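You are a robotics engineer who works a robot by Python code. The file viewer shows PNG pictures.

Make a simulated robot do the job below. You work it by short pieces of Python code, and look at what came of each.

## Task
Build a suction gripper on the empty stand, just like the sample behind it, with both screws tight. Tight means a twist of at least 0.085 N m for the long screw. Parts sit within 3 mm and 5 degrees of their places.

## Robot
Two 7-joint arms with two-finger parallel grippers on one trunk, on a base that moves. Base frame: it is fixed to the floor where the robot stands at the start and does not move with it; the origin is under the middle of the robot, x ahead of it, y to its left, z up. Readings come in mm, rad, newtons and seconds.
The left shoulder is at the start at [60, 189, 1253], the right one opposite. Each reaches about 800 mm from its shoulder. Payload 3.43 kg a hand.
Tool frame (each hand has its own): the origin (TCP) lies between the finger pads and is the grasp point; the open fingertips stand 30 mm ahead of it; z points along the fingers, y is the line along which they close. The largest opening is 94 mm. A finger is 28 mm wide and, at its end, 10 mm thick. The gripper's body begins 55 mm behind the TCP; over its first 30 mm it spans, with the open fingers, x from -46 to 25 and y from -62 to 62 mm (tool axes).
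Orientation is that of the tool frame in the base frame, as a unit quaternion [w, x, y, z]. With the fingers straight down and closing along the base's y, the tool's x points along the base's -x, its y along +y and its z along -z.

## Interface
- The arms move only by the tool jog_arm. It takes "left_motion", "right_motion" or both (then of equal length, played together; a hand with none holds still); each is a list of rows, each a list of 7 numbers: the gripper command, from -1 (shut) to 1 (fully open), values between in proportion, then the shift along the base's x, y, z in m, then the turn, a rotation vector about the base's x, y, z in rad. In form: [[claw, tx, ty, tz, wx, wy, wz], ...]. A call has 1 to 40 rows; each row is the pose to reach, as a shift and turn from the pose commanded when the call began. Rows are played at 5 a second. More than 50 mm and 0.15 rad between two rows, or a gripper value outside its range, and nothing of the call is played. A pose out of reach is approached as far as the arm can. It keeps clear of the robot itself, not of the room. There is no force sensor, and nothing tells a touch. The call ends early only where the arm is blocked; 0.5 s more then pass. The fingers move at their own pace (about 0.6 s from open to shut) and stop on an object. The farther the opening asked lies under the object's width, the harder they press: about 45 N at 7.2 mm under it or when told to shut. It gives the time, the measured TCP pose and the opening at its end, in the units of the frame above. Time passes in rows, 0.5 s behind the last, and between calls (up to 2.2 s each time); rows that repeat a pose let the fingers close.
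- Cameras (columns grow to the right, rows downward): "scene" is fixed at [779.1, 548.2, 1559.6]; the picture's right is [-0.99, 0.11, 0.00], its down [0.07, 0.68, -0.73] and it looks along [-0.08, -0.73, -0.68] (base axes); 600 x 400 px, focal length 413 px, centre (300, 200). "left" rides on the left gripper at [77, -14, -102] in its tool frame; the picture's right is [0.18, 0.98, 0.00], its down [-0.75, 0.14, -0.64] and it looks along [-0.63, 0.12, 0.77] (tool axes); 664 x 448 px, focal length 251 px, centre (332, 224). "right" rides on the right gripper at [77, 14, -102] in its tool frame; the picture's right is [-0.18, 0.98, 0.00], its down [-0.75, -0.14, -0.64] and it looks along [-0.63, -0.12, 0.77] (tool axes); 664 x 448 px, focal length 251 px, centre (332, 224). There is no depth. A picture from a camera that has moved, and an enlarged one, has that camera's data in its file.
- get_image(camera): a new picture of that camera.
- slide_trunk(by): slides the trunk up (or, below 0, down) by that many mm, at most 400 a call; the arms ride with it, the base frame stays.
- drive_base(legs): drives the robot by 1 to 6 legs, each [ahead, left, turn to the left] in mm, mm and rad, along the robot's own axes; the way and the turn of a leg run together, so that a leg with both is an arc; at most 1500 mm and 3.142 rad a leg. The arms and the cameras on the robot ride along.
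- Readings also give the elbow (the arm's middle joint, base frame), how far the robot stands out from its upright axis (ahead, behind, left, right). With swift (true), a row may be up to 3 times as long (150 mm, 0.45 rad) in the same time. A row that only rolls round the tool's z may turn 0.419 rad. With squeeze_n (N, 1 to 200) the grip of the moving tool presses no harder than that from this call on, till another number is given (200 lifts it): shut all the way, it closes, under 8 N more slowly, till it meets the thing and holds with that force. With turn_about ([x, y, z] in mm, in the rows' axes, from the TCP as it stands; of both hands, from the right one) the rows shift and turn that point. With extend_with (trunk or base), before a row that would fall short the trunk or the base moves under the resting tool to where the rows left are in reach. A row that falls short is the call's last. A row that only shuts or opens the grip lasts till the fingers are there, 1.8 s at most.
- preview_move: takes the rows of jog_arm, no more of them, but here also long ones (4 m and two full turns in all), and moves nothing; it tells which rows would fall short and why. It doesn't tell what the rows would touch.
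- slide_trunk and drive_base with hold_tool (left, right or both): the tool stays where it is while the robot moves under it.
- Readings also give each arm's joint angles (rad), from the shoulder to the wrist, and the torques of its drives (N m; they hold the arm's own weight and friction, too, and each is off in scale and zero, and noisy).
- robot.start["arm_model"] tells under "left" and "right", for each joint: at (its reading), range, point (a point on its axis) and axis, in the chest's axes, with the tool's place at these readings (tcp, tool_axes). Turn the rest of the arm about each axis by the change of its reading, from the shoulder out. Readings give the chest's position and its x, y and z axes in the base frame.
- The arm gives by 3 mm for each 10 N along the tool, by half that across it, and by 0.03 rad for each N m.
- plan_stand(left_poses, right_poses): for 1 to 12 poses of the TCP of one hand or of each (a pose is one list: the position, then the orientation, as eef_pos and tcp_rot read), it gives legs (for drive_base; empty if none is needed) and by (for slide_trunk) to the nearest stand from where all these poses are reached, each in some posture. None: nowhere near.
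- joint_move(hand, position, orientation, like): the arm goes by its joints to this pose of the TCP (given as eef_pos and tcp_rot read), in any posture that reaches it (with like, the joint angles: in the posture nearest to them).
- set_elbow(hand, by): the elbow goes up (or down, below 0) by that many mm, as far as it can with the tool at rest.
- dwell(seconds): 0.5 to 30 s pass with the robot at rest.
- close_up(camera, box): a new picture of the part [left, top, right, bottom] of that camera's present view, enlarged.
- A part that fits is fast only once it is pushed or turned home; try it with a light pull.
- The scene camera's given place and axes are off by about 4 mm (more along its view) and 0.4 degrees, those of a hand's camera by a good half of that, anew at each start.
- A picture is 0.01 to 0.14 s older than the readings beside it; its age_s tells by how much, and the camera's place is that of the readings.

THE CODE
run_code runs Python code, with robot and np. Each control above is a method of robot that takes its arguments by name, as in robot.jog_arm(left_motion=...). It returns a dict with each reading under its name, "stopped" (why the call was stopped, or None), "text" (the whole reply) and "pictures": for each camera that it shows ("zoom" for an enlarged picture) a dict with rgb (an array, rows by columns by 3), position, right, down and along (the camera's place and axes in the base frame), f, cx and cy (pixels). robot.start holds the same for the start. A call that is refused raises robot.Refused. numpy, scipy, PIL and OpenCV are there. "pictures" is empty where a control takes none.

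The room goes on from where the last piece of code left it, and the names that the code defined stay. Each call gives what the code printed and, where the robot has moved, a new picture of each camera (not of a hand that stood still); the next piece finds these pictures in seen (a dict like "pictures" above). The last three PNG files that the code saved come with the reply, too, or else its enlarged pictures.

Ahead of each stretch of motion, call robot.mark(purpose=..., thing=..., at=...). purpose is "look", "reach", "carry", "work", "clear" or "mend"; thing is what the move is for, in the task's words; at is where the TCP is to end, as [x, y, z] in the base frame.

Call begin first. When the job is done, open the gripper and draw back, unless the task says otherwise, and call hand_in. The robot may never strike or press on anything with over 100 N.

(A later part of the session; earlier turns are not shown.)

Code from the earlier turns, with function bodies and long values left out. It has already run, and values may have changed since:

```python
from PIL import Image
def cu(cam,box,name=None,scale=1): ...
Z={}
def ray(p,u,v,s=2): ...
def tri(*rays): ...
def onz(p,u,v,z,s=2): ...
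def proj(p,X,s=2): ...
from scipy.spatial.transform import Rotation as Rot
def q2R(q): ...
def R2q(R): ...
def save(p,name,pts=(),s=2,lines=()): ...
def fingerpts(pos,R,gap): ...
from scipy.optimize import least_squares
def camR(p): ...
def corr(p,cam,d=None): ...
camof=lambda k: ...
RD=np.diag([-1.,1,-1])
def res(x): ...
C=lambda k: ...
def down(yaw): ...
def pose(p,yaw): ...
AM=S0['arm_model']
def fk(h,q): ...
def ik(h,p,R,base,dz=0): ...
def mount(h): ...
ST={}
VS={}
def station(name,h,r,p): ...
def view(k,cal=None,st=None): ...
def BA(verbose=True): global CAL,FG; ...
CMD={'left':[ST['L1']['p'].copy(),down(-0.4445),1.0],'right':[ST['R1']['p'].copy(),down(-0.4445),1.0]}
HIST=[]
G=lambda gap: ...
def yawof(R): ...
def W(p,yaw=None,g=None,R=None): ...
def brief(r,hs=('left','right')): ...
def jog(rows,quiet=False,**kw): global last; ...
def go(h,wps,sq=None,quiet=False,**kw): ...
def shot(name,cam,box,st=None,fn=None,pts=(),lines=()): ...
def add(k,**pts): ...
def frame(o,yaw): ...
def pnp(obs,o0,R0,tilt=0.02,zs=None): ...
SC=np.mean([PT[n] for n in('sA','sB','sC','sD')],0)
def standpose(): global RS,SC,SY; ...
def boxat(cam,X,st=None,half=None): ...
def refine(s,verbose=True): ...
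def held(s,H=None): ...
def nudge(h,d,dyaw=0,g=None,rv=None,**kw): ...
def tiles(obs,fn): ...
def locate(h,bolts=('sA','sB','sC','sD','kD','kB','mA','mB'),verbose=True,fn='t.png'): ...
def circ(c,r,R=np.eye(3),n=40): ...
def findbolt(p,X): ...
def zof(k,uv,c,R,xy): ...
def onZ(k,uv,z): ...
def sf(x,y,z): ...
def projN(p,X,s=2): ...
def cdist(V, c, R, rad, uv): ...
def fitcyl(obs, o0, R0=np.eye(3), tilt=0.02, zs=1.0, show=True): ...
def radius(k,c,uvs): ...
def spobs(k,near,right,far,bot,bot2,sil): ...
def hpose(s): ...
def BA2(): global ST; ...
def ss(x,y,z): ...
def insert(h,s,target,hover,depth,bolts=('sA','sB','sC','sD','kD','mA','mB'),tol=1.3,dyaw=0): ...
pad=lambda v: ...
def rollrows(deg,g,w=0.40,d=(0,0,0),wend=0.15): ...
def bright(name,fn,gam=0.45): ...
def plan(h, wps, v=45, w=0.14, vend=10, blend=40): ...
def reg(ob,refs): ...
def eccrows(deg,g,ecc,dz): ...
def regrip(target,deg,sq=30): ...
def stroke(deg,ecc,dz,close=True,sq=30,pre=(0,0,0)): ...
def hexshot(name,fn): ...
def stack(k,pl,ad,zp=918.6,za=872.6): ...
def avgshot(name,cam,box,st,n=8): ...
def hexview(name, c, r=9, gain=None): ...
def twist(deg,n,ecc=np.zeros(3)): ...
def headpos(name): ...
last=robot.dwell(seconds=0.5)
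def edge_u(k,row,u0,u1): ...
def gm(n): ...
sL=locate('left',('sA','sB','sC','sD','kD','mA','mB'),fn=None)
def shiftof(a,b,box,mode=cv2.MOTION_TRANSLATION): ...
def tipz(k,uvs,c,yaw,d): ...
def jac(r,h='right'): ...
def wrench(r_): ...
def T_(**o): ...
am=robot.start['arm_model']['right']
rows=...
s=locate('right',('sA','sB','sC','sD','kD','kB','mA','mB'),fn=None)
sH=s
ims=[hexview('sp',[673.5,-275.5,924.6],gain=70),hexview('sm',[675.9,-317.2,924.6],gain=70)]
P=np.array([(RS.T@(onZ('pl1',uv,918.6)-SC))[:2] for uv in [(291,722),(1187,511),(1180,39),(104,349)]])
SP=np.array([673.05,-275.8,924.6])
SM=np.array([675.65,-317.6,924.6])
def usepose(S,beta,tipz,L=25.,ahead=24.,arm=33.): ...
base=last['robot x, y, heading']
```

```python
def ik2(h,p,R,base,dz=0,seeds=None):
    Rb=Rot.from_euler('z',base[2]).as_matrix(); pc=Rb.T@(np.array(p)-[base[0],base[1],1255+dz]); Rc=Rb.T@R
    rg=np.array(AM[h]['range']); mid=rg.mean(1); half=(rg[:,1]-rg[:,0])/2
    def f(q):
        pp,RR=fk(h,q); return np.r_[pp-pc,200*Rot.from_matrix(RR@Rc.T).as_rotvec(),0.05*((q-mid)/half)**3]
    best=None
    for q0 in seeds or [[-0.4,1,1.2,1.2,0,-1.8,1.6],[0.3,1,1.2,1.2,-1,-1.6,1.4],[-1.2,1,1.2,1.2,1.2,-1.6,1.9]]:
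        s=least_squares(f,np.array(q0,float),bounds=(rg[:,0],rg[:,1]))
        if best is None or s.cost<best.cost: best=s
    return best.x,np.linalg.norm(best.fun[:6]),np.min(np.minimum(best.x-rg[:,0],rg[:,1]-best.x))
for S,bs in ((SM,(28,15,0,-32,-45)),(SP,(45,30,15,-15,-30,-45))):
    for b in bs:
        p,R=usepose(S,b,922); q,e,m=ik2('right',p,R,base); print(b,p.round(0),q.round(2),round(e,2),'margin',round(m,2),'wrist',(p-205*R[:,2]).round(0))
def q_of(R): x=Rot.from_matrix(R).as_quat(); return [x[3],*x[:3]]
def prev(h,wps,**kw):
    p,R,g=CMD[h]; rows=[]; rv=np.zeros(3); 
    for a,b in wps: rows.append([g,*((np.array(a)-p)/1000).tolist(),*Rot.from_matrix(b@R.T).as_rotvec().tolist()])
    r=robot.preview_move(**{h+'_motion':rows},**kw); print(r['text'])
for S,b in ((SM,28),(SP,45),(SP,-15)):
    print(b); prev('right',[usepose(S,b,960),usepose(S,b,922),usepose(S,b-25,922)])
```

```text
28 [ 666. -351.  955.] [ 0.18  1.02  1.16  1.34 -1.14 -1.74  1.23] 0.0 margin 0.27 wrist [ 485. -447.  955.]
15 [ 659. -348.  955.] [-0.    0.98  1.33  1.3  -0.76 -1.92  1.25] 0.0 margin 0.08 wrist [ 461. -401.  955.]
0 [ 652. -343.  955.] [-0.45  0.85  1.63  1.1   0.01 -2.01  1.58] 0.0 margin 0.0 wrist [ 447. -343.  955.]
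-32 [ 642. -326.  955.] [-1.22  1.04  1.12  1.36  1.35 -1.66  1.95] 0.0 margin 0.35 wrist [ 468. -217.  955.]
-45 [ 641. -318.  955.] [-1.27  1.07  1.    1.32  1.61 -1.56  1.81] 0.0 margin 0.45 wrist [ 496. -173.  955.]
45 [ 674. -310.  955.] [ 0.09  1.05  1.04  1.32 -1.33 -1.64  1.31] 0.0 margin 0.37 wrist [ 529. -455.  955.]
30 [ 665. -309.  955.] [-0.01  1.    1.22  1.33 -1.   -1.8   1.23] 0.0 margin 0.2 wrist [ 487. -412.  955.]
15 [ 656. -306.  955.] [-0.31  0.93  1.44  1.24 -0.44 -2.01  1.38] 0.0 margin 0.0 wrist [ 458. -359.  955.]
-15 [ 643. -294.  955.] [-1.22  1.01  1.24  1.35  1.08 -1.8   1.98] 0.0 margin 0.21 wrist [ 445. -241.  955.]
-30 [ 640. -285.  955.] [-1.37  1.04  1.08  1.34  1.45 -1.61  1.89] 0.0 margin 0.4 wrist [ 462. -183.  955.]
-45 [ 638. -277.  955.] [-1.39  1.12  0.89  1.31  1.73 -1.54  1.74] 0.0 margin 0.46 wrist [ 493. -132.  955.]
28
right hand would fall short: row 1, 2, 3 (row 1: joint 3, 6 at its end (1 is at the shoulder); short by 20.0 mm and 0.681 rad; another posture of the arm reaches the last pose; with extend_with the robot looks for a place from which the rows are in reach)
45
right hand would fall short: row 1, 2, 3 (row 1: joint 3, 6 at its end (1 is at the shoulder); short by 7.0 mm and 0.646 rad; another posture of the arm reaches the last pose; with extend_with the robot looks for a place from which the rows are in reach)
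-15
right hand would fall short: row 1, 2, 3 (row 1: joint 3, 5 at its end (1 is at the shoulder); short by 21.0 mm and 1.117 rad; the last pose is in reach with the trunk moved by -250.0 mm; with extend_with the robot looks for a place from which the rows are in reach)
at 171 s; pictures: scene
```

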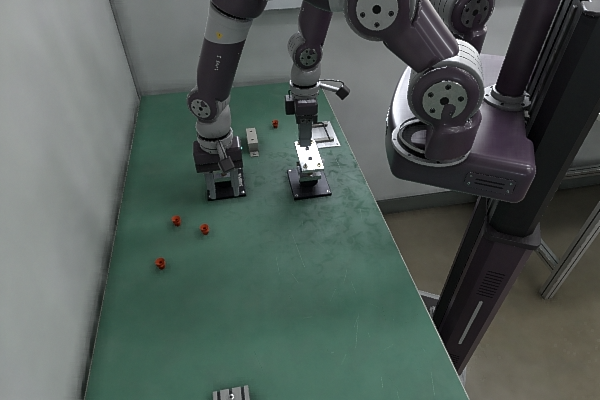

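```python
shot('k77','right',[0,0,200,135],sH,'k77.png')
def RB3(b,f,r): return Rot.from_euler('ZYZ',[b,-f,r],degrees=True).as_matrix()@RD
def plan3(h,e0,wps,v=45,w=0.135,vend=10,blend=40):
    # waypoints: (pos,(heading,lean,roll),grip); e0 = present (heading,lean,roll)
    p,R,g=CMD[h]; dR=Rot.from_matrix(R@RB3(*e0).T).as_rotvec(); V=[np.r_[p,e0,g,1.]]
    for a,e,c in wps: V.append(np.r_[a,V[-1][3:6] if e is None else e,V[-1][6] if c is None else c,0.])
    pts=[V[0]]
    for i in range(1,len(V)-1):
        a=np.linalg.norm((V[i]-V[i-1])[:3]); b=np.linalg.norm((V[i+1]-V[i])[:3])
        A=V[i]+(V[i-1]-V[i])*min(.5,blend/max(a,1e-6)); B=V[i]+(V[i+1]-V[i])*min(.5,blend/max(b,1e-6))
        for t in np.linspace(0,1,9)[1:]: pts.append(pts[-1]+(A-pts[-1])/(9-round(t*8)))
        for t in np.linspace(0,1,9)[1:]: pts.append((1-t)**2*A+2*t*(1-t)*V[i]+t*t*B)
    A=pts[-1]
    for t in np.linspace(0,1,13)[1:]: pts.append(A+(V[-1]-A)*t)
    pts=np.array(pts); Rof=lambda o:Rot.from_rotvec(dR*o[7])*Rot.from_matrix(RB3(*o[3:6]))
    def unwrap(Rs):
        out=[];pr=np.zeros(3)
        for x in Rs:
            a=(x*Rot.from_matrix(R.T)).as_rotvec(); n=np.linalg.norm(a); c=[a]+([a*(1-2*np.pi/n)] if n>1e-6 else []); pr=min(c,key=lambda y:np.linalg.norm(y-pr)); out.append(pr)
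        return np.array(out)
    rv=unwrap([Rof(o) for o in pts])
    ds=np.maximum(np.maximum(np.linalg.norm(np.diff(pts[:,:3],axis=0),axis=1)/v,np.linalg.norm(np.diff(rv,axis=0),axis=1)/w),1e-6); S=np.r_[0,np.cumsum(ds)]; L=S[-1]; n=1
    while True:
        st=np.minimum(np.minimum(1,0.4+0.3*np.arange(n)),(vend/v)+0.25*np.arange(n)[::-1])
        if st.sum()>=L: break
        n+=1
    s_=np.cumsum(st)*L/st.sum(); out=np.column_stack([np.interp(s_,S,pts[:,j]) for j in range(8)]); rv=unwrap([Rof(o) for o in out])
    return [[float(o[6]),*((o[:3]-p)/1000).tolist(),*x.tolist()] for o,x in zip(out,rv)]
KO=np.array([596.5,-569.0,836.1]); KY=4.85
KU,KV=Rot.from_euler('z',KY,degrees=True).as_matrix().T[:2]
EP=(KY,30,90); RP=RB3(*EP); PK=KO+25*KV-25*RP[:,2]; print(PK,RP.round(2))
TIP=np.array([25,0,25.])+33*np.array([0,-0.866,0.5])
def usep(S,b,tipz,tip=None): R=RB3(b,60,-90); return np.r_[S[:2],tipz]-R@(TIP if tip is None else tip),R
seq=[([640,-420,960],RB3(2,15,45)),(PK-30*RP[:,2],RP),(PK,RP),(PK+[0,0,50],RP),([600,-490,950],RB3(10,38,40)),([620,-430,985],RB3(18,46,-10)),([645,-380,990],RB3(24,54,-55)),usep(SM,28,945),usep(SM,28,922),usep(SM,10,922),usep(SM,-5,922),usep(SM,-5,935),usep(SP,20,935),usep(SP,45,935),usep(SP,45,922),usep(SP,15,922),usep(SP,-15,922)]
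prev('right',seq)
for p_,R_ in seq: q,e,m=ik2('right',p_,R_,base,seeds=[[0,0.8,0.9,1.5,-0.5,-0.7,x] for x in (-2,0,1.5)]); print(np.round(p_),q.round(2),round(e,2),round(m,2))
```

```text
[ 581.93 -545.15  857.75] [[ 0.08 -0.86  0.5 ]
 [-1.   -0.07  0.04]
 [-0.   -0.5  -0.87]]
right hand would fall short: row 11, 12, 13, 17 (row 11: the arm would meet the robot's body; short by 7.0 mm and 0.227 rad; the last pose is in reach with the trunk moved by -150.0 mm; with extend_with the robot looks for a place from which the rows are in reach)
[ 640 -420  960] [-0.14  0.4   0.79  1.94 -0.36 -0.25 -0.77] 0.0 0.62
[ 567. -546.  884.] [ 0.59  0.64  1.03  1.61 -0.93 -0.6  -1.79] 0.0 0.63
[ 582. -545.  858.] [ 0.54  0.74  1.03  1.51 -0.89 -0.6  -1.78] 0.0 0.63
[ 582. -545.  908.] [ 0.54  0.56  0.99  1.68 -0.94 -0.57 -1.72] 0.0 0.67
[ 600 -490  950] [ 0.45  0.49  0.94  1.91 -0.88 -0.78 -0.95] 0.0 0.66
[ 620 -430  985] [ 0.31  0.4   0.98  2.   -0.9  -0.94 -0.09] 0.0 0.56
[ 645 -380  990] [ 0.15  0.46  1.01  1.97 -0.87 -1.12  0.68] 0.0 0.6
[ 668. -350.  990.] [ 0.04  0.54  1.    1.9  -0.86 -1.23  1.31] 0.0 0.65
[ 668. -350.  967.] [ 0.04  0.64  1.    1.83 -0.85 -1.26  1.28] 0.0 0.65
[ 659. -346.  967.] [-0.22  0.59  1.15  1.87 -0.35 -1.48  1.39] 0.0 0.51
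[ 652. -341.  967.] [-0.58  0.57  1.19  1.87  0.19 -1.53  1.68] 0.0 0.47
[ 652. -341.  980.] [-0.58  0.51  1.19  1.92  0.19 -1.52  1.67] 0.0 0.47
[ 661. -307.  980.] [-0.29  0.54  1.12  1.91 -0.44 -1.43  1.37] 0.0 0.54
[ 675. -309.  980.] [-0.04  0.63  0.91  1.82 -1.09 -1.14  1.35] 0.0 0.75
[ 675. -309.  967.] [-0.04  0.68  0.91  1.79 -1.08 -1.15  1.33] 0.0 0.75
[ 659. -306.  967.] [-0.39  0.58  1.16  1.87 -0.27 -1.49  1.43] 0.0 0.5
[ 646. -294.  967.] [-1.06  0.6   1.11  1.85  0.75 -1.33  1.9 ] 0.0 0.55
at 171 s; pictures: scene, k77.png
```

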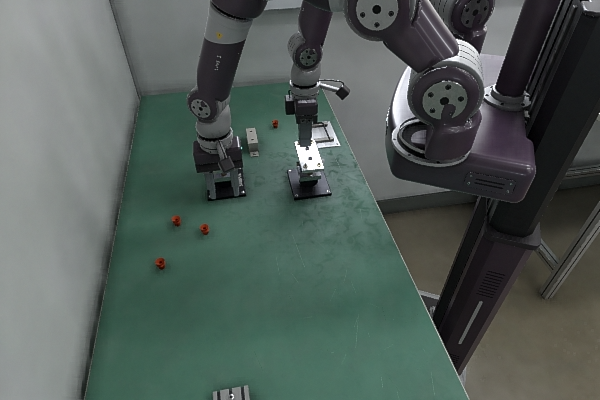

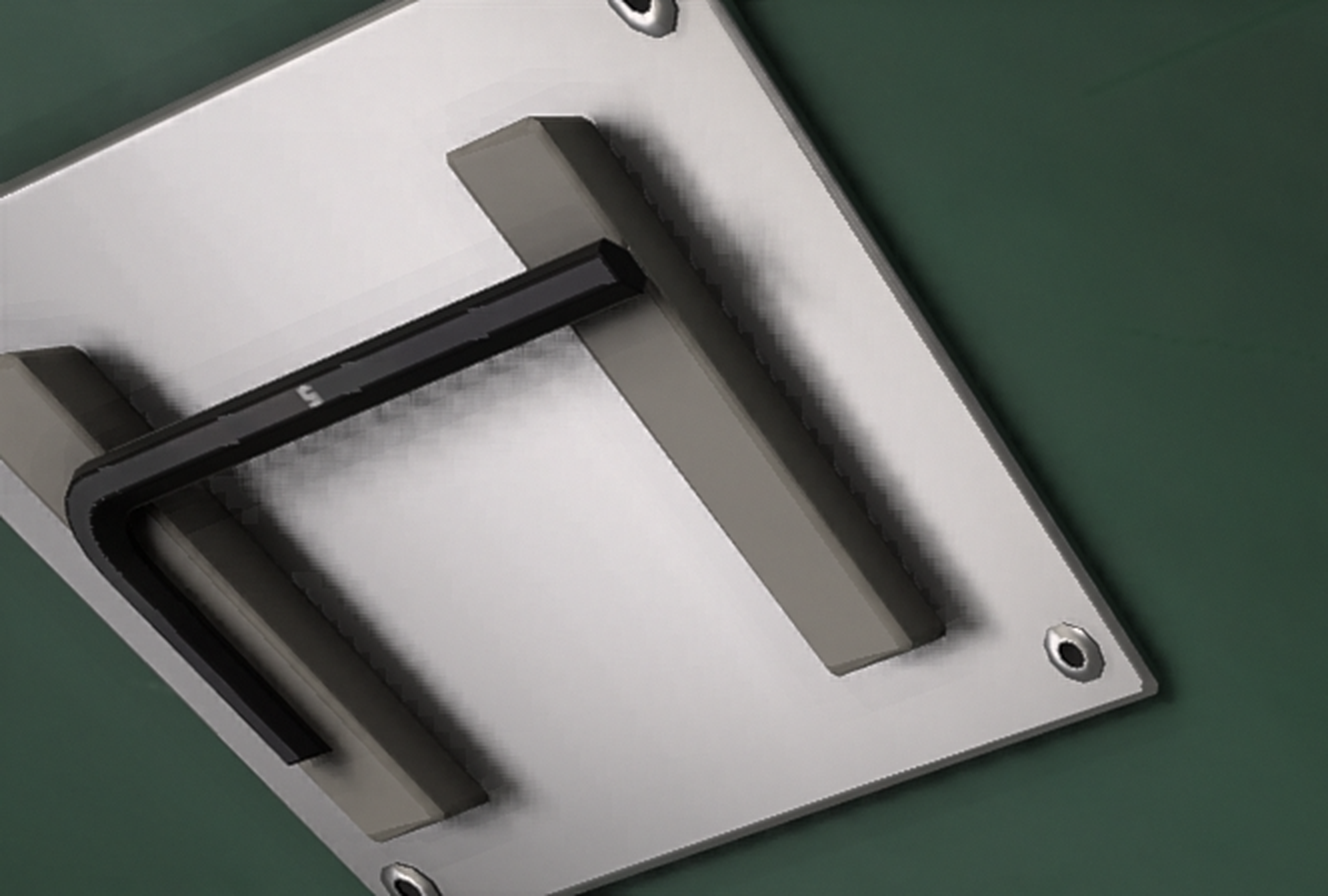

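```python
print('long end',T_(k76=(581,407),r1a=(907,296),r_key=(890,521),k77=(623,267)))
print('label',T_(k76=(511,691),r1a=(646,488),r_key=(618,586),k77=(310,395)))
print('tip',T_(r1a=(481,763),key=(828,212),k77=(310,756)))
print('top face',[onZ('k77',uv,838.6) for uv in ((603,268),(310,395),(130,474),(140,612),(296,757))])
print('block2',[onZ('r1a',uv,833.2) for uv in ((413,551),(354,597),(530,772),(470,810))],[onZ('k77',uv,833.2) for uv in ((20,352),(445,817),(375,840))])
seq=[([640,-420,960],RB3(2,15,45)),(PK-30*RP[:,2],RP),(PK,RP),(PK+[0,0,50],RP),([610,-490,950],RB3(25,38,45)),([640,-440,985],RB3(46,46,0)),([675,-380,1000],RB3(67,54,-45)),usep(SM,88,945),usep(SM,88,922),usep(SM,60,922),usep(SM,40,922),usep(SM,40,935),usep(SP,70,935),usep(SP,105,935),usep(SP,105,922),usep(SP,75,922),usep(SP,45,922)]
prev('right',seq)
for p_,R_ in seq[4:]: q,e,m=ik2('right',p_,R_,base,seeds=[[0,0.8,0.9,1.5,-1.2,-0.7,x] for x in (-2,0,1.5)]); print(np.round(p_),q.round(2),round(e,2),round(m,2))
```

```text
long end (array([ 588.72, -476.9 ,  836.43]), array([0.09, 0.33, 0.29, 0.18]))
label (array([ 592.82, -523.98,  838.72]), array([0.03, 0.12, 0.17, 0.23]))
tip (array([ 629.36, -565.9 ,  836.38]), array([0.44, 0.17, 0.5 ]))
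top face [array([ 588.7 , -477.68,  838.6 ]), array([ 592.72, -523.81,  838.6 ]), array([ 595.44, -554.18,  838.6 ]), array([ 608.96, -568.47,  838.6 ]), array([ 628.63, -564.86,  838.6 ])]
block2 [array([ 580.66, -562.81,  833.2 ]), array([ 582.32, -575.43,  833.2 ]), array([ 640.04, -557.44,  833.2 ]), array([ 640.97, -570.69,  833.2 ])] [array([ 581.44, -560.66,  833.2 ]), array([ 640.39, -557.05,  833.2 ]), array([ 641.22, -570.14,  833.2 ])]
every row is in reach
[ 610 -490  950] [ 0.47  0.56  0.84  1.84 -1.23 -0.69 -0.94] 0.0 0.72
[ 640 -440  985] [ 0.35  0.6   0.7   1.86 -1.59 -0.8  -0.01] 0.0 0.7
[ 675 -380 1000] [ 0.17  0.78  0.46  1.82 -1.84 -0.96  0.88] 0.0 0.75
[ 700. -340.  990.] [ 0.01  1.05  0.21  1.65 -2.1  -1.15  1.8 ] 0.0 0.67
[ 700. -340.  967.] [ 0.01  1.12  0.21  1.6  -2.09 -1.14  1.78] 0.0 0.66
[ 686. -349.  967.] [ 0.11  0.91  0.51  1.79 -1.56 -1.05  1.49] 0.0 0.77
[ 675. -351.  967.] [ 0.1   0.69  0.89  1.78 -1.14 -1.13  1.34] 0.0 0.77
[ 675. -351.  980.] [ 0.1   0.64  0.89  1.82 -1.14 -1.12  1.36] 0.0 0.75
[ 689. -305.  980.] [-0.03  0.9   0.46  1.81 -1.63 -1.05  1.55] 0.0 0.76
[ 703. -290.  980.] [-0.16  1.13  0.2   1.49 -2.24 -1.24  1.87] 0.0 0.62
[ 703. -290.  967.] [-0.16  1.17  0.2   1.46 -2.24 -1.23  1.86] 0.0 0.63
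[ 692. -303.  967.] [-0.04  1.01  0.34  1.79 -1.72 -1.05  1.58] 0.0 0.78
[ 675. -309.  967.] [-0.04  0.68  0.91  1.79 -1.08 -1.15  1.33] 0.0 0.75
at 171 s; pictures: scene
```

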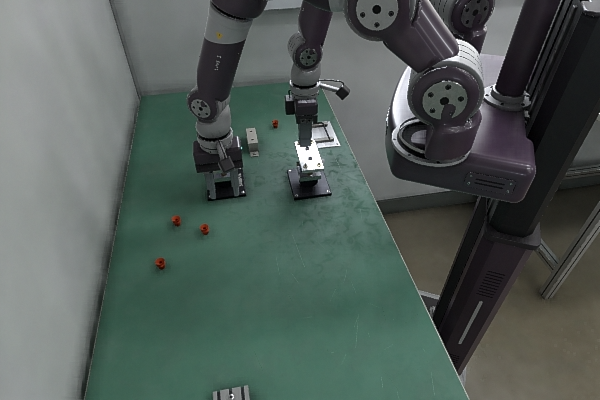

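```python
KO=np.array([596.55,-568.8,836.1]); PK=KO+26*KV-25*RP[:,2]
robot.mark(purpose='reach',thing='hex key',at=PK.round(1).tolist())
rows=plan3('right',(0,0,0),[([625,-440,975],(2.5,16,50),G(14)),(PK-50*RP[:,2],EP,G(12)),(PK-16*RP[:,2],EP,G(12))],vend=8)
print(len(rows)); r=jog({'right':rows})
s=locate('right',('kA','kB','kC','kD'),fn='t.png')
shot('kh','right',[250,70,440,198],s,'kh.png',pts=[KO,KO+33*KU,KO+92*KV,KO+26*KV,[592.82,-523.98,838.72]])
```

```text
17
t 173.7 stopped None
right pos [608.6, -466.2, 958.1] -cmd [34.67 78.43 86.49] rot-cmd [ 208.2  207.7 -514.7] yaw 61.25 gap 14.1 
   q [0.108, -0.269, 1.66, 1.435, 1.354, 0.188, -2.971] tau [0.07, -4.45, -9.15, -2.31, -0.04, -0.04, -0.03]
t: 173.7
left_eef_pos: [879.7, -150.2, 965.5]
left_tcp_rot: [0.002, 0.676, 0.737, 0.001]
left_finger_gap: 39.7
left_joint angles: [0.075, 0.817, 0.234, 1.71, 0.002, 0.375, -1.115]
left_joint torques: [-0.56, -19.79, -12.04, -2.27, -0.1, 0.03, 0.0]
left_elbow: [753.3, -103.0, 1408.6]
right_eef_pos: [608.6, -466.2, 958.1]
right_tcp_rot: [0.144, -0.513, 0.843, -0.076]
right_finger_gap: 14.1
right_joint angles: [0.108, -0.269, 1.66, 1.435, 1.354, 0.188, -2.971]
right_joint torques: [0.07, -4.45, -9.15, -2.31, -0.04, -0.04, -0.03]
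right_elbow: [442.6, -406.9, 1397.9]
right hand out of reach, approached as far as the arm can: row 11 (row 11: joint 3, 7 at its end (1 is at the shoulder); short by 23.0 mm and 0.122 rad)
right joints allow a turn about the tool's z of: [6.283, 0.0]
trunk travel left (down, up): [-826.0, 164.0]
robot x, y, heading: [368.0, -148.6, -0.444]
stands out: [518.0, 248.0, 304.0, 302.0]
chest position: [366.5, -149.1, 1251.8]
chest axes: [[0.9028, -0.43, -0.0012], [0.43, 0.9028, -0.0003], [0.0012, -0.0003, 1.0]]
R78 TCP [ 607.76 -467.12  958.06] (vs readings [-0.32 -1.04 -0.24] [-0.2  0.   0.1] ) yaw 61.28 tilt [320.8  18.8] -cmd [33.83 77.5  86.46] {'kB': [-0.01, -0.03], 'kD': [0.0, 0.01]}
at 174 s; pictures: scene, right, t.png, kh.png
```

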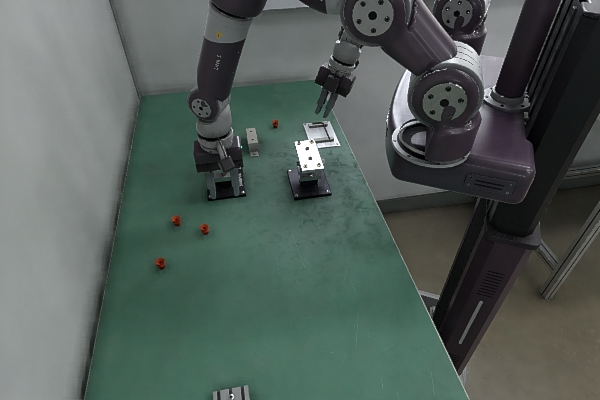

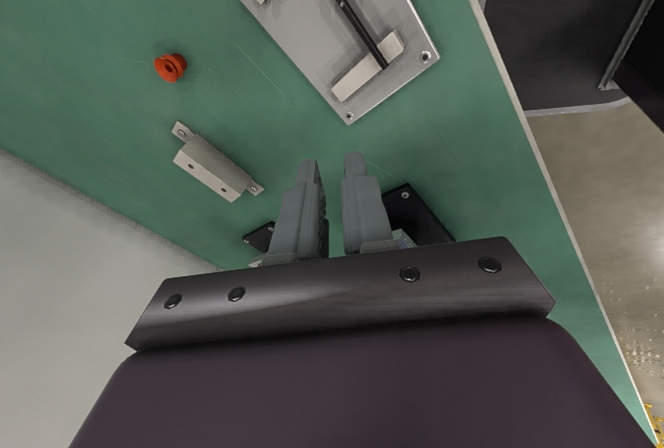

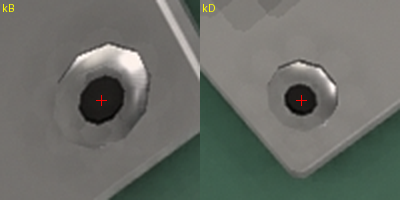

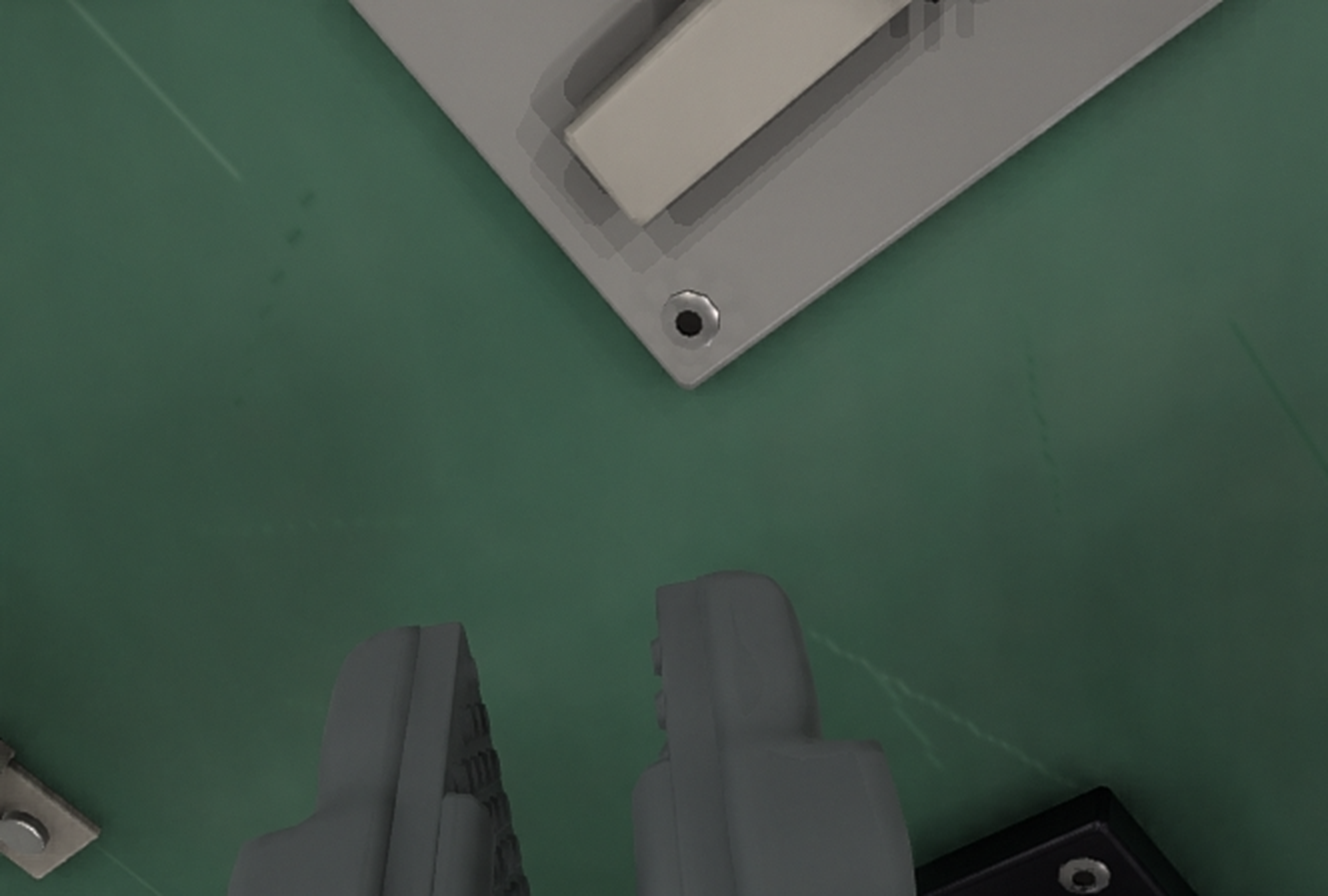

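```python
q0=np.array(last['right_joint angles']); Rb=Rot.from_euler('z',base[2]).as_matrix()
for back in (40,70):
    PH=PK-back*RP[:,2]; q1,e,m=ik2('right',PH,RP,base,seeds=[[0.59,0.64,1.03,1.61,-0.93,-0.6,-1.79]]); print(PH,q1.round(2),e)
    for t in np.linspace(0,1,9):
        pp,RR=fk('right',q0+(q1-q0)*t); P_=Rb@pp+[base[0],base[1],1253]; R_=Rb@RR; print(round(t,2),P_.round(0),'tip',(P_+30*R_[:,2]).round(0),'cam',(P_+R_@[77,14,-102]).round(0))
```

```text
[ 561.97 -545.64  892.39] [ 0.61  0.6   1.03  1.65 -0.94 -0.59 -1.8 ] 2.6120239622715317e-06
0.0 [ 608. -465.  961.] tip [ 618. -464.  933.] cam [ 530. -528. 1041.]
0.12 [ 581. -494.  948.] tip [ 587. -496.  919.] cam [ 515. -553. 1041.]
0.25 [ 561. -522.  939.] tip [ 565. -526.  909.] cam [ 505. -576. 1041.]
0.38 [ 549. -548.  931.] tip [ 553. -554.  902.] cam [ 499. -597. 1039.]
0.5 [ 544. -567.  923.] tip [ 549. -574.  894.] cam [ 498. -615. 1033.]
0.62 [ 546. -578.  914.] tip [ 553. -585.  885.] cam [ 499. -628. 1022.]
0.75 [ 552. -578.  904.] tip [ 561. -584.  876.] cam [ 501. -635. 1008.]
0.88 [ 558. -567.  896.] tip [ 570. -570.  869.] cam [ 504. -635.  991.]
1.0 [ 562. -546.  890.] tip [ 577. -544.  864.] cam [ 506. -628.  972.]
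[ 547.02 -546.91  918.37] [ 0.67  0.51  1.01  1.75 -1.01 -0.58 -1.79] 2.7283896348238512e-06
0.0 [ 608. -465.  961.] tip [ 618. -464.  933.] cam [ 530. -528. 1041.]
0.12 [ 579. -494.  950.] tip [ 585. -496.  921.] cam [ 513. -553. 1044.]
0.25 [ 556. -524.  943.] tip [ 561. -528.  914.] cam [ 501. -577. 1046.]
0.38 [ 542. -549.  938.] tip [ 546. -555.  909.] cam [ 493. -599. 1046.]
0.5 [ 536. -569.  933.] tip [ 541. -576.  904.] cam [ 489. -616. 1043.]
0.62 [ 536. -579.  928.] tip [ 543. -586.  899.] cam [ 488. -629. 1036.]
0.75 [ 539. -579.  922.] tip [ 549. -585.  894.] cam [ 489. -636. 1026.]
0.88 [ 544. -568.  918.] tip [ 556. -571.  890.] cam [ 490. -636. 1013.]
1.0 [ 547. -547.  916.] tip [ 562. -546.  890.] cam [ 491. -629.  998.]
at 174 s; pictures: none, as the robot has not moved
```

```python
PH=PK-65*RP[:,2]; q1,e,m=ik2('right',PH,RP,base,seeds=[[0.59,0.64,1.03,1.61,-0.93,-0.6,-1.79]])
robot.mark(purpose='reach',thing='hex key',at=PK.round(1).tolist())
r=robot.joint_move(hand='right',position=PH.tolist(),orientation=[float(x) for x in q_of(RP)],like=q1.tolist()); last=r
CMD['right']=[PH.copy(),RP.copy(),G(14)]; HIST.append((r,{h:[np.copy(c) for c in CMD[h]] for h in CMD},['right'])); brief(r,['right']); print(r['stopped'])
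s=locate('right',('kA','kB','kC','kD'),fn='t.png')
shot('kh',"right",[230,30,470,192],s,'kh.png',pts=[KO,KO+33*KU,KO+92*KV,KO+26*KV,[592.82,-523.98,838.72]])
print(r['chest position'],r['trunk travel left (down, up)'])
```

```text
t 176.6 stopped None
right pos [549.7, -547.5, 913.3] -cmd [ 0.19 -0.8  -0.74] rot-cmd [-0.8  2.7 -5.8] yaw 94.54 gap 14.1 
   q [0.653, 0.49, 1.058, 1.719, -0.995, -0.579, -1.785] tau [0.41, -6.68, -6.83, -0.55, -0.13, -0.7, -0.03]
None
R79 TCP [ 548.63 -547.19  913.78] (vs readings [-0.58  0.52 -0.34] [0.1 0.  0.7] ) yaw 94.6 tilt [496.5  40. ] -cmd [-0.89 -0.5  -0.26] {'kA': [-0.01, -0.15], 'kC': [0.03, 0.17]}
[367.9, -149.1, 1255.4] [-826.0, 164.0]
at 177 s; pictures: scene, right, t.png, kh.png
```

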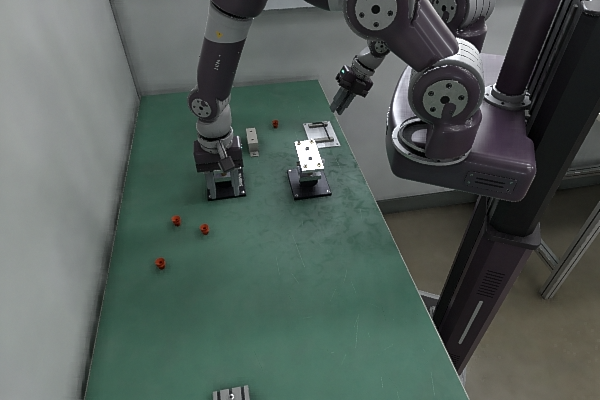

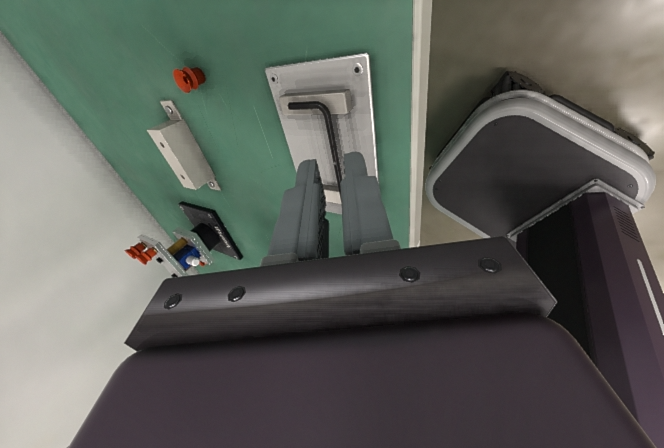

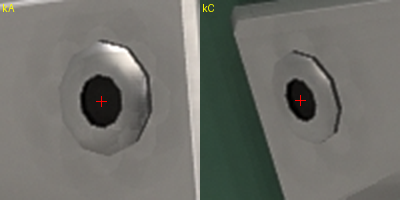

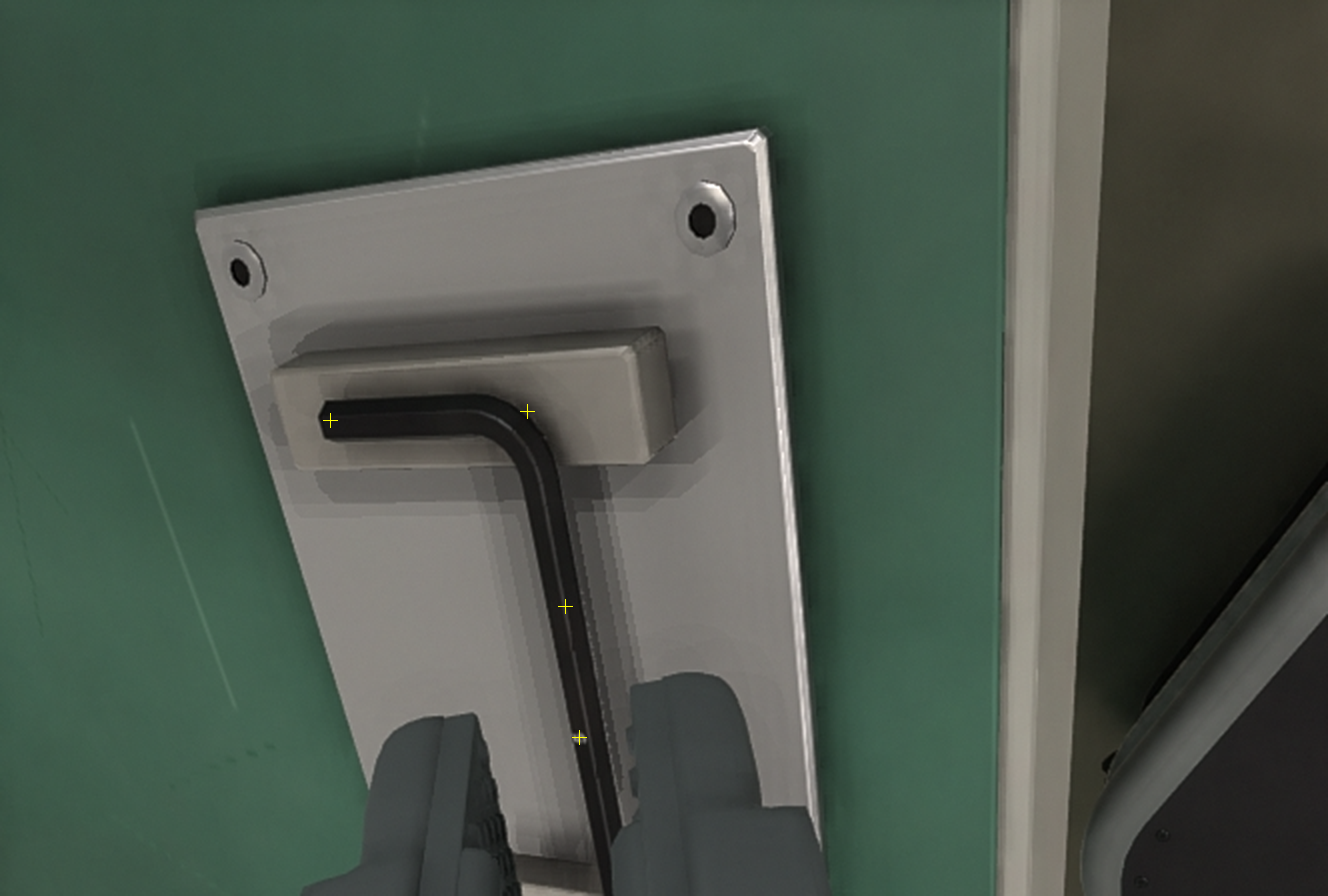

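```python
def line3(h,pts,**kw): return go(h,[W(p,g=g) for p,g in pts],**kw)
r=line3('right',[(PK-9*RP[:,2]+[0.5,0.4,0.2],G(11))],v=25,vend=6)
s=locate('right',('kA','kB','kC','kD'),fn=None)
def intool(s,X): return ST[s]['R'].T@(np.array(X)-ST[s]['p'])
print('grip point in tool',intool(s,KO+26*KV),'v',ST[s]['R'].T@KV,'u',ST[s]['R'].T@KU)
shot('kh2',"right",[250,90,410,198],s,'kh.png',pts=[KO,KO+33*KU,KO+92*KV,KO+26*KV,[592.82,-523.98,838.72]])
```

```text
t 178.0 stopped None
right pos [579.0, -544.6, 866.2] -cmd [ 1.09 -0.67  0.46] rot-cmd [ 2.9 -4.7 -1.9] yaw 94.66 gap 11.3 
   q [0.552, 0.677, 1.079, 1.52, -0.906, -0.6, -1.775] tau [0.22, -7.37, -6.34, -0.24, -0.11, -0.52, 0.01]
R80 TCP [ 577.54 -544.74  866.29] (vs readings [-1.33  0.07 -0.42] [ 0.  -0.   0.4] ) yaw 94.64 tilt [501.8  44.5] -cmd [-0.37 -0.81  0.54] {'kA': [0.03, -0.11], 'kC': [0.01, 0.11]}
grip point in tool [-0.35  0.6  34.6 ] v [-1.  0.  0.] u [-0.   -0.86  0.5 ]
at 178 s; pictures: scene, right, kh.png
```

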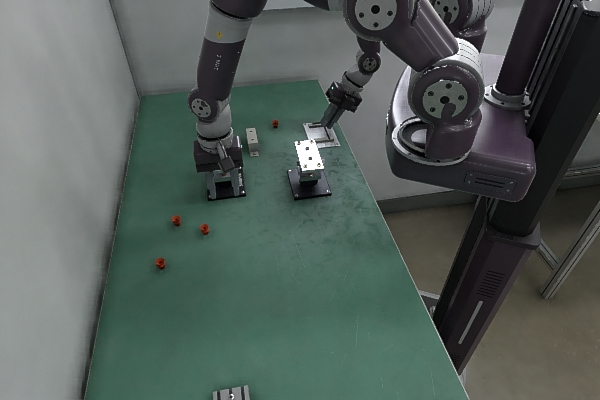

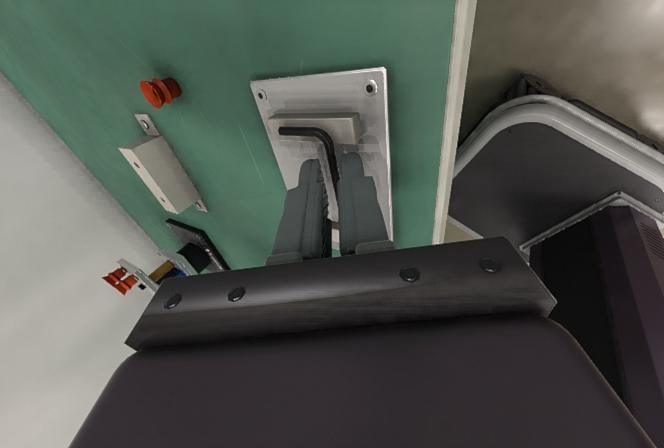

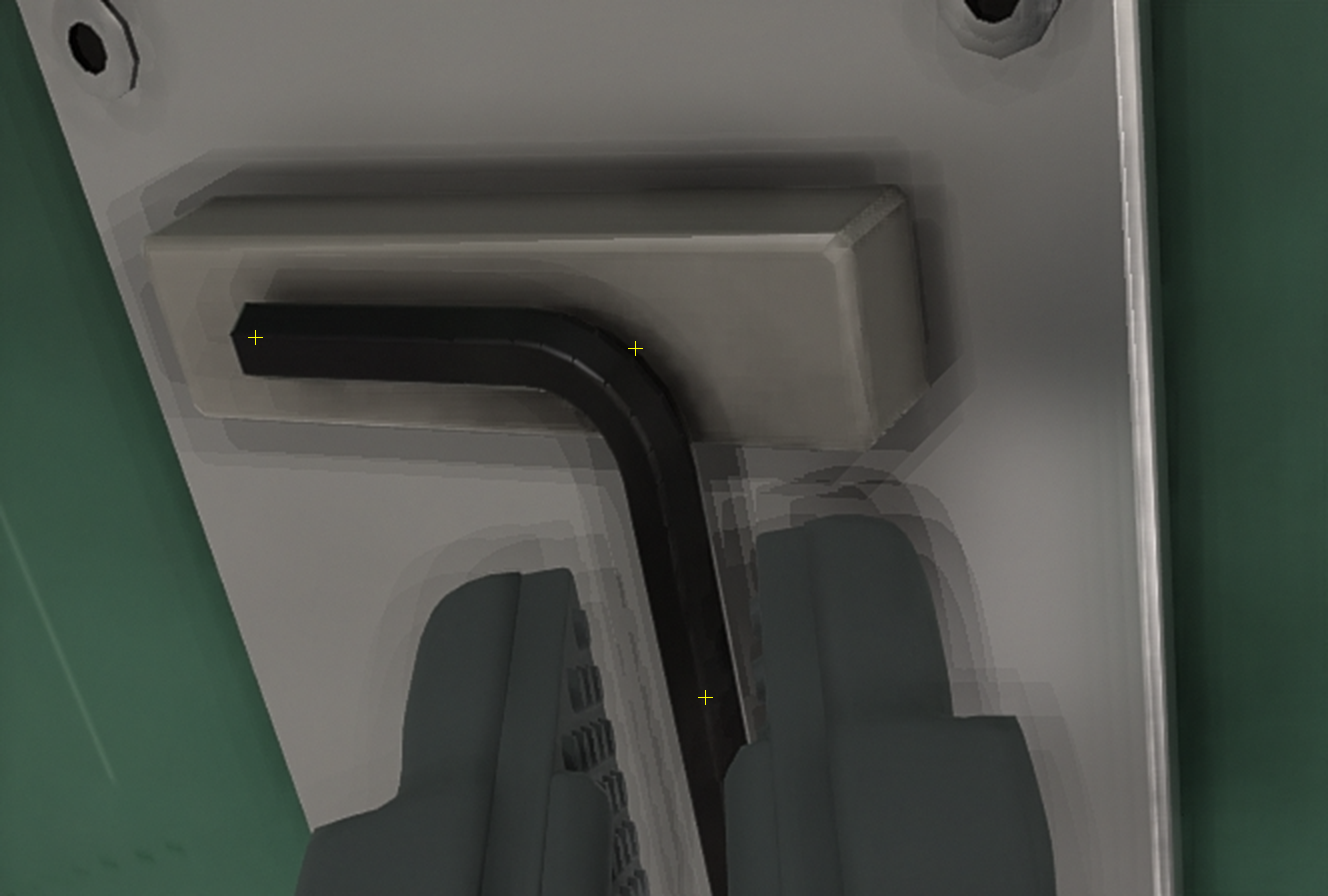

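```python
d=ST[s]['R']@np.array([0,0.45,9.8]); p=CMD['right'][0]+d
rows=plan('right',[W(p,g=G(10.5))],v=5,vend=3); rows.append([-1.0]+rows[-1][1:])
r=jog({'right':rows},squeeze_n=200)
s=locate('right',('kA','kB','kC','kD'),fn=None); sK=s; CMDK=[np.copy(c) for c in CMD['right']]
print('grip point in tool',intool(s,KO+26*KV),'tip',intool(s,KO+33*KU))
shot('kh3',"right",[250,90,410,198],s,'kh.png',pts=[KO,KO+33*KU,KO+92*KV,KO+26*KV,[592.82,-523.98,838.72]])
```

```text
t 179.5 stopped None
right pos [580.7, -543.7, 859.2] -cmd [-1.74 -0.17  2.15] rot-cmd [-1.2 -3.5 -3. ] yaw 94.73 gap 4.0 
   q [0.539, 0.707, 1.084, 1.485, -0.887, -0.606, -1.782] tau [0.2, -6.83, -5.21, 0.13, -0.01, -0.24, 0.0]
R81 TCP [ 581.2  -544.7   858.38] (vs readings [ 0.18  0.17 -0.28] [ 0.  -0.1  0.5] ) yaw 94.77 tilt [502.5  40.7] -cmd [-1.24 -1.18  1.33] {'kA': [-0.04, -0.13], 'kC': [0.04, 0.13]}
grip point in tool [-0.74 -0.21 25.92] tip [ 25.19 -28.74  42.61]
at 180 s; pictures: scene, right, kh.png
```

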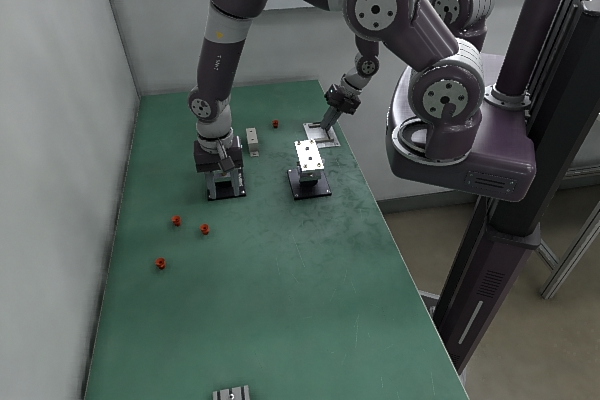

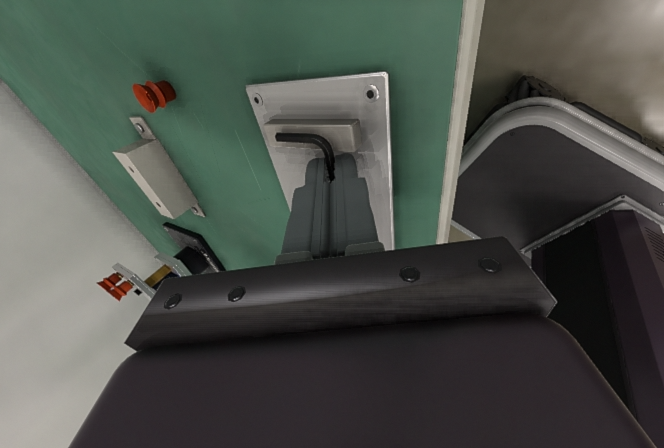

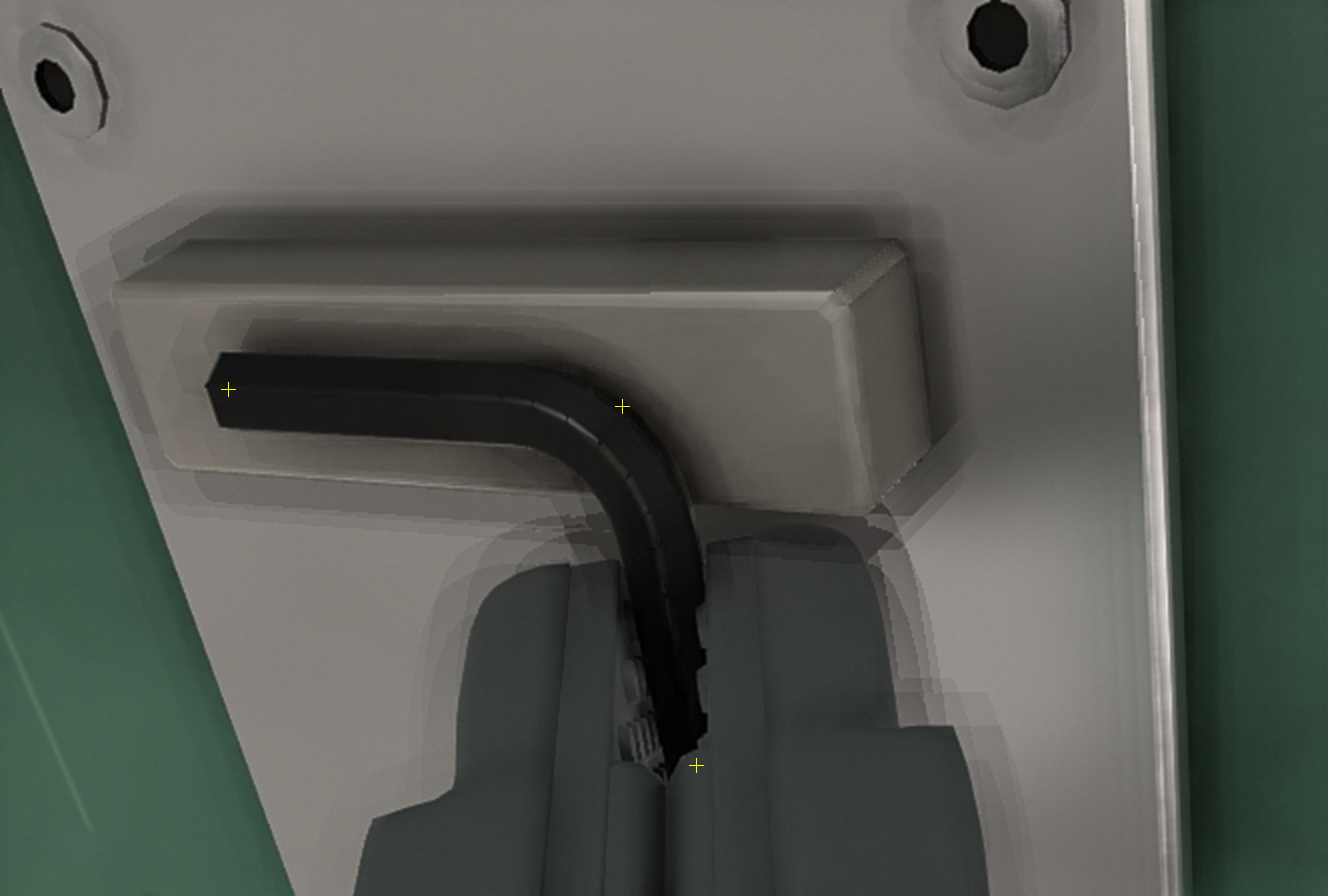

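```python
TIP=np.array([25.2,-28.75,42.7])
pH,RH=usep(SM,88,932); p0=CMD['right'][0]
rowsK=plan3('right',EP,[(p0+[0,0,45],EP,-1),([612,-485,955],(25,39,45),-1),([642,-435,990],(46,47,0),-1),([675,-380,1003],(67,54,-45),-1),(pH+[0,-4,22],(86,59.5,-86),-1),(pH,(88,60,-90),-1)],vend=7,blend=30)
print(len(rowsK)); print(robot.preview_move(right_motion=rowsK)['text'])
```

```text
23
every row is in reach
at 180 s; pictures: scene
```

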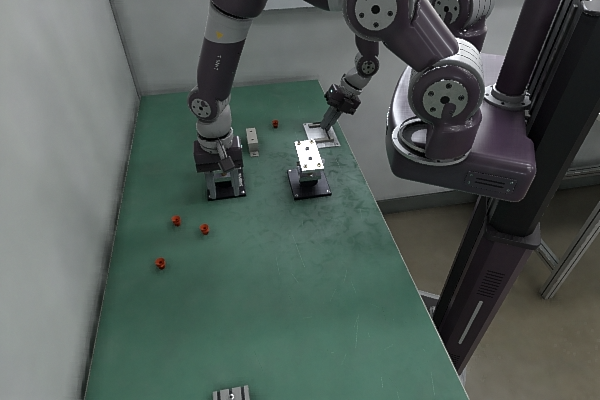

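```python
robot.mark(purpose='carry',thing='hex key',at=pH.round(1).tolist())
r=jog({'right':rowsK})
s=locate('right',('sA','sB','sC','sD','mA','mB'),fn='t.png')
def keypts(s):
    S=ST[s]; t=S['p']+S['R']@TIP; return t,t+S['R']@(np.array([0,0.865,-0.502])*20)
def look2(tag,s,S_,half=42):
    global sL
    t,t2=keypts(s); Z['_t']=robot.get_image(camera='right')['pictures']['right']; VS['_t']=s
    u,v=proj(view('_t'),S_+[0,0,6],1); hv=round(half*0.675); avgshot(tag+'r','right',[int(u-half),int(v-hv),int(u+half),int(v+hv)],s,4)
    sL=locate('left',('sB','sD'),fn=None,verbose=False); Z['_t']=robot.get_image(camera='left')['pictures']['left']; VS['_t']=sL
    u,v=proj(view('_t'),S_+[0,0,8],1); u=max(u,45); avgshot(tag+'l','left',[int(u-45),int(v-30),int(u+45),int(v+31)],sL,4)
    for k in (tag+'r',tag+'l'):
        V=dict(view(k)); V['rgb']=(255*(V['rgb']/255.)**0.55).astype('uint8'); save(V,k[-1]+'.png',pts=[t,t2,S_])
    print('tip',t,'tip-screw',t-S_,'axis',(t2-t)/20*1000)
look2('k1',s,SM)
```

```text
t 184.5 stopped None
right pos [698.5, -341.3, 977.7] -cmd [-1.55 -0.23 -0.55] rot-cmd [ 0.  -0.6 -0.1] yaw -1.95 gap 4.0 
   q [0.012, 1.124, 0.134, 1.688, -2.082, -1.134, 1.765] tau [0.38, -10.25, -7.43, -0.89, 0.19, -1.04, -0.03]
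R82 TCP [ 698.85 -341.38  978.26] (vs readings [ 0.69 -0.5   0.51] [0.2 0.  0.1] ) yaw -2.04 tilt [ 31.1 865.6] -cmd [-1.19 -0.31  0.01] {'sA': [-0.03, 0.08], 'sB': [0.07, -0.04], 'sC': [-0.03, -0.02]}
tip [ 674.49 -317.88  932.02] tip-screw [-1.16 -0.28  7.42] axis [  -0.23   -2.53 1000.11]
at 185 s; pictures: scene, right, t.png, r.png, l.png
```

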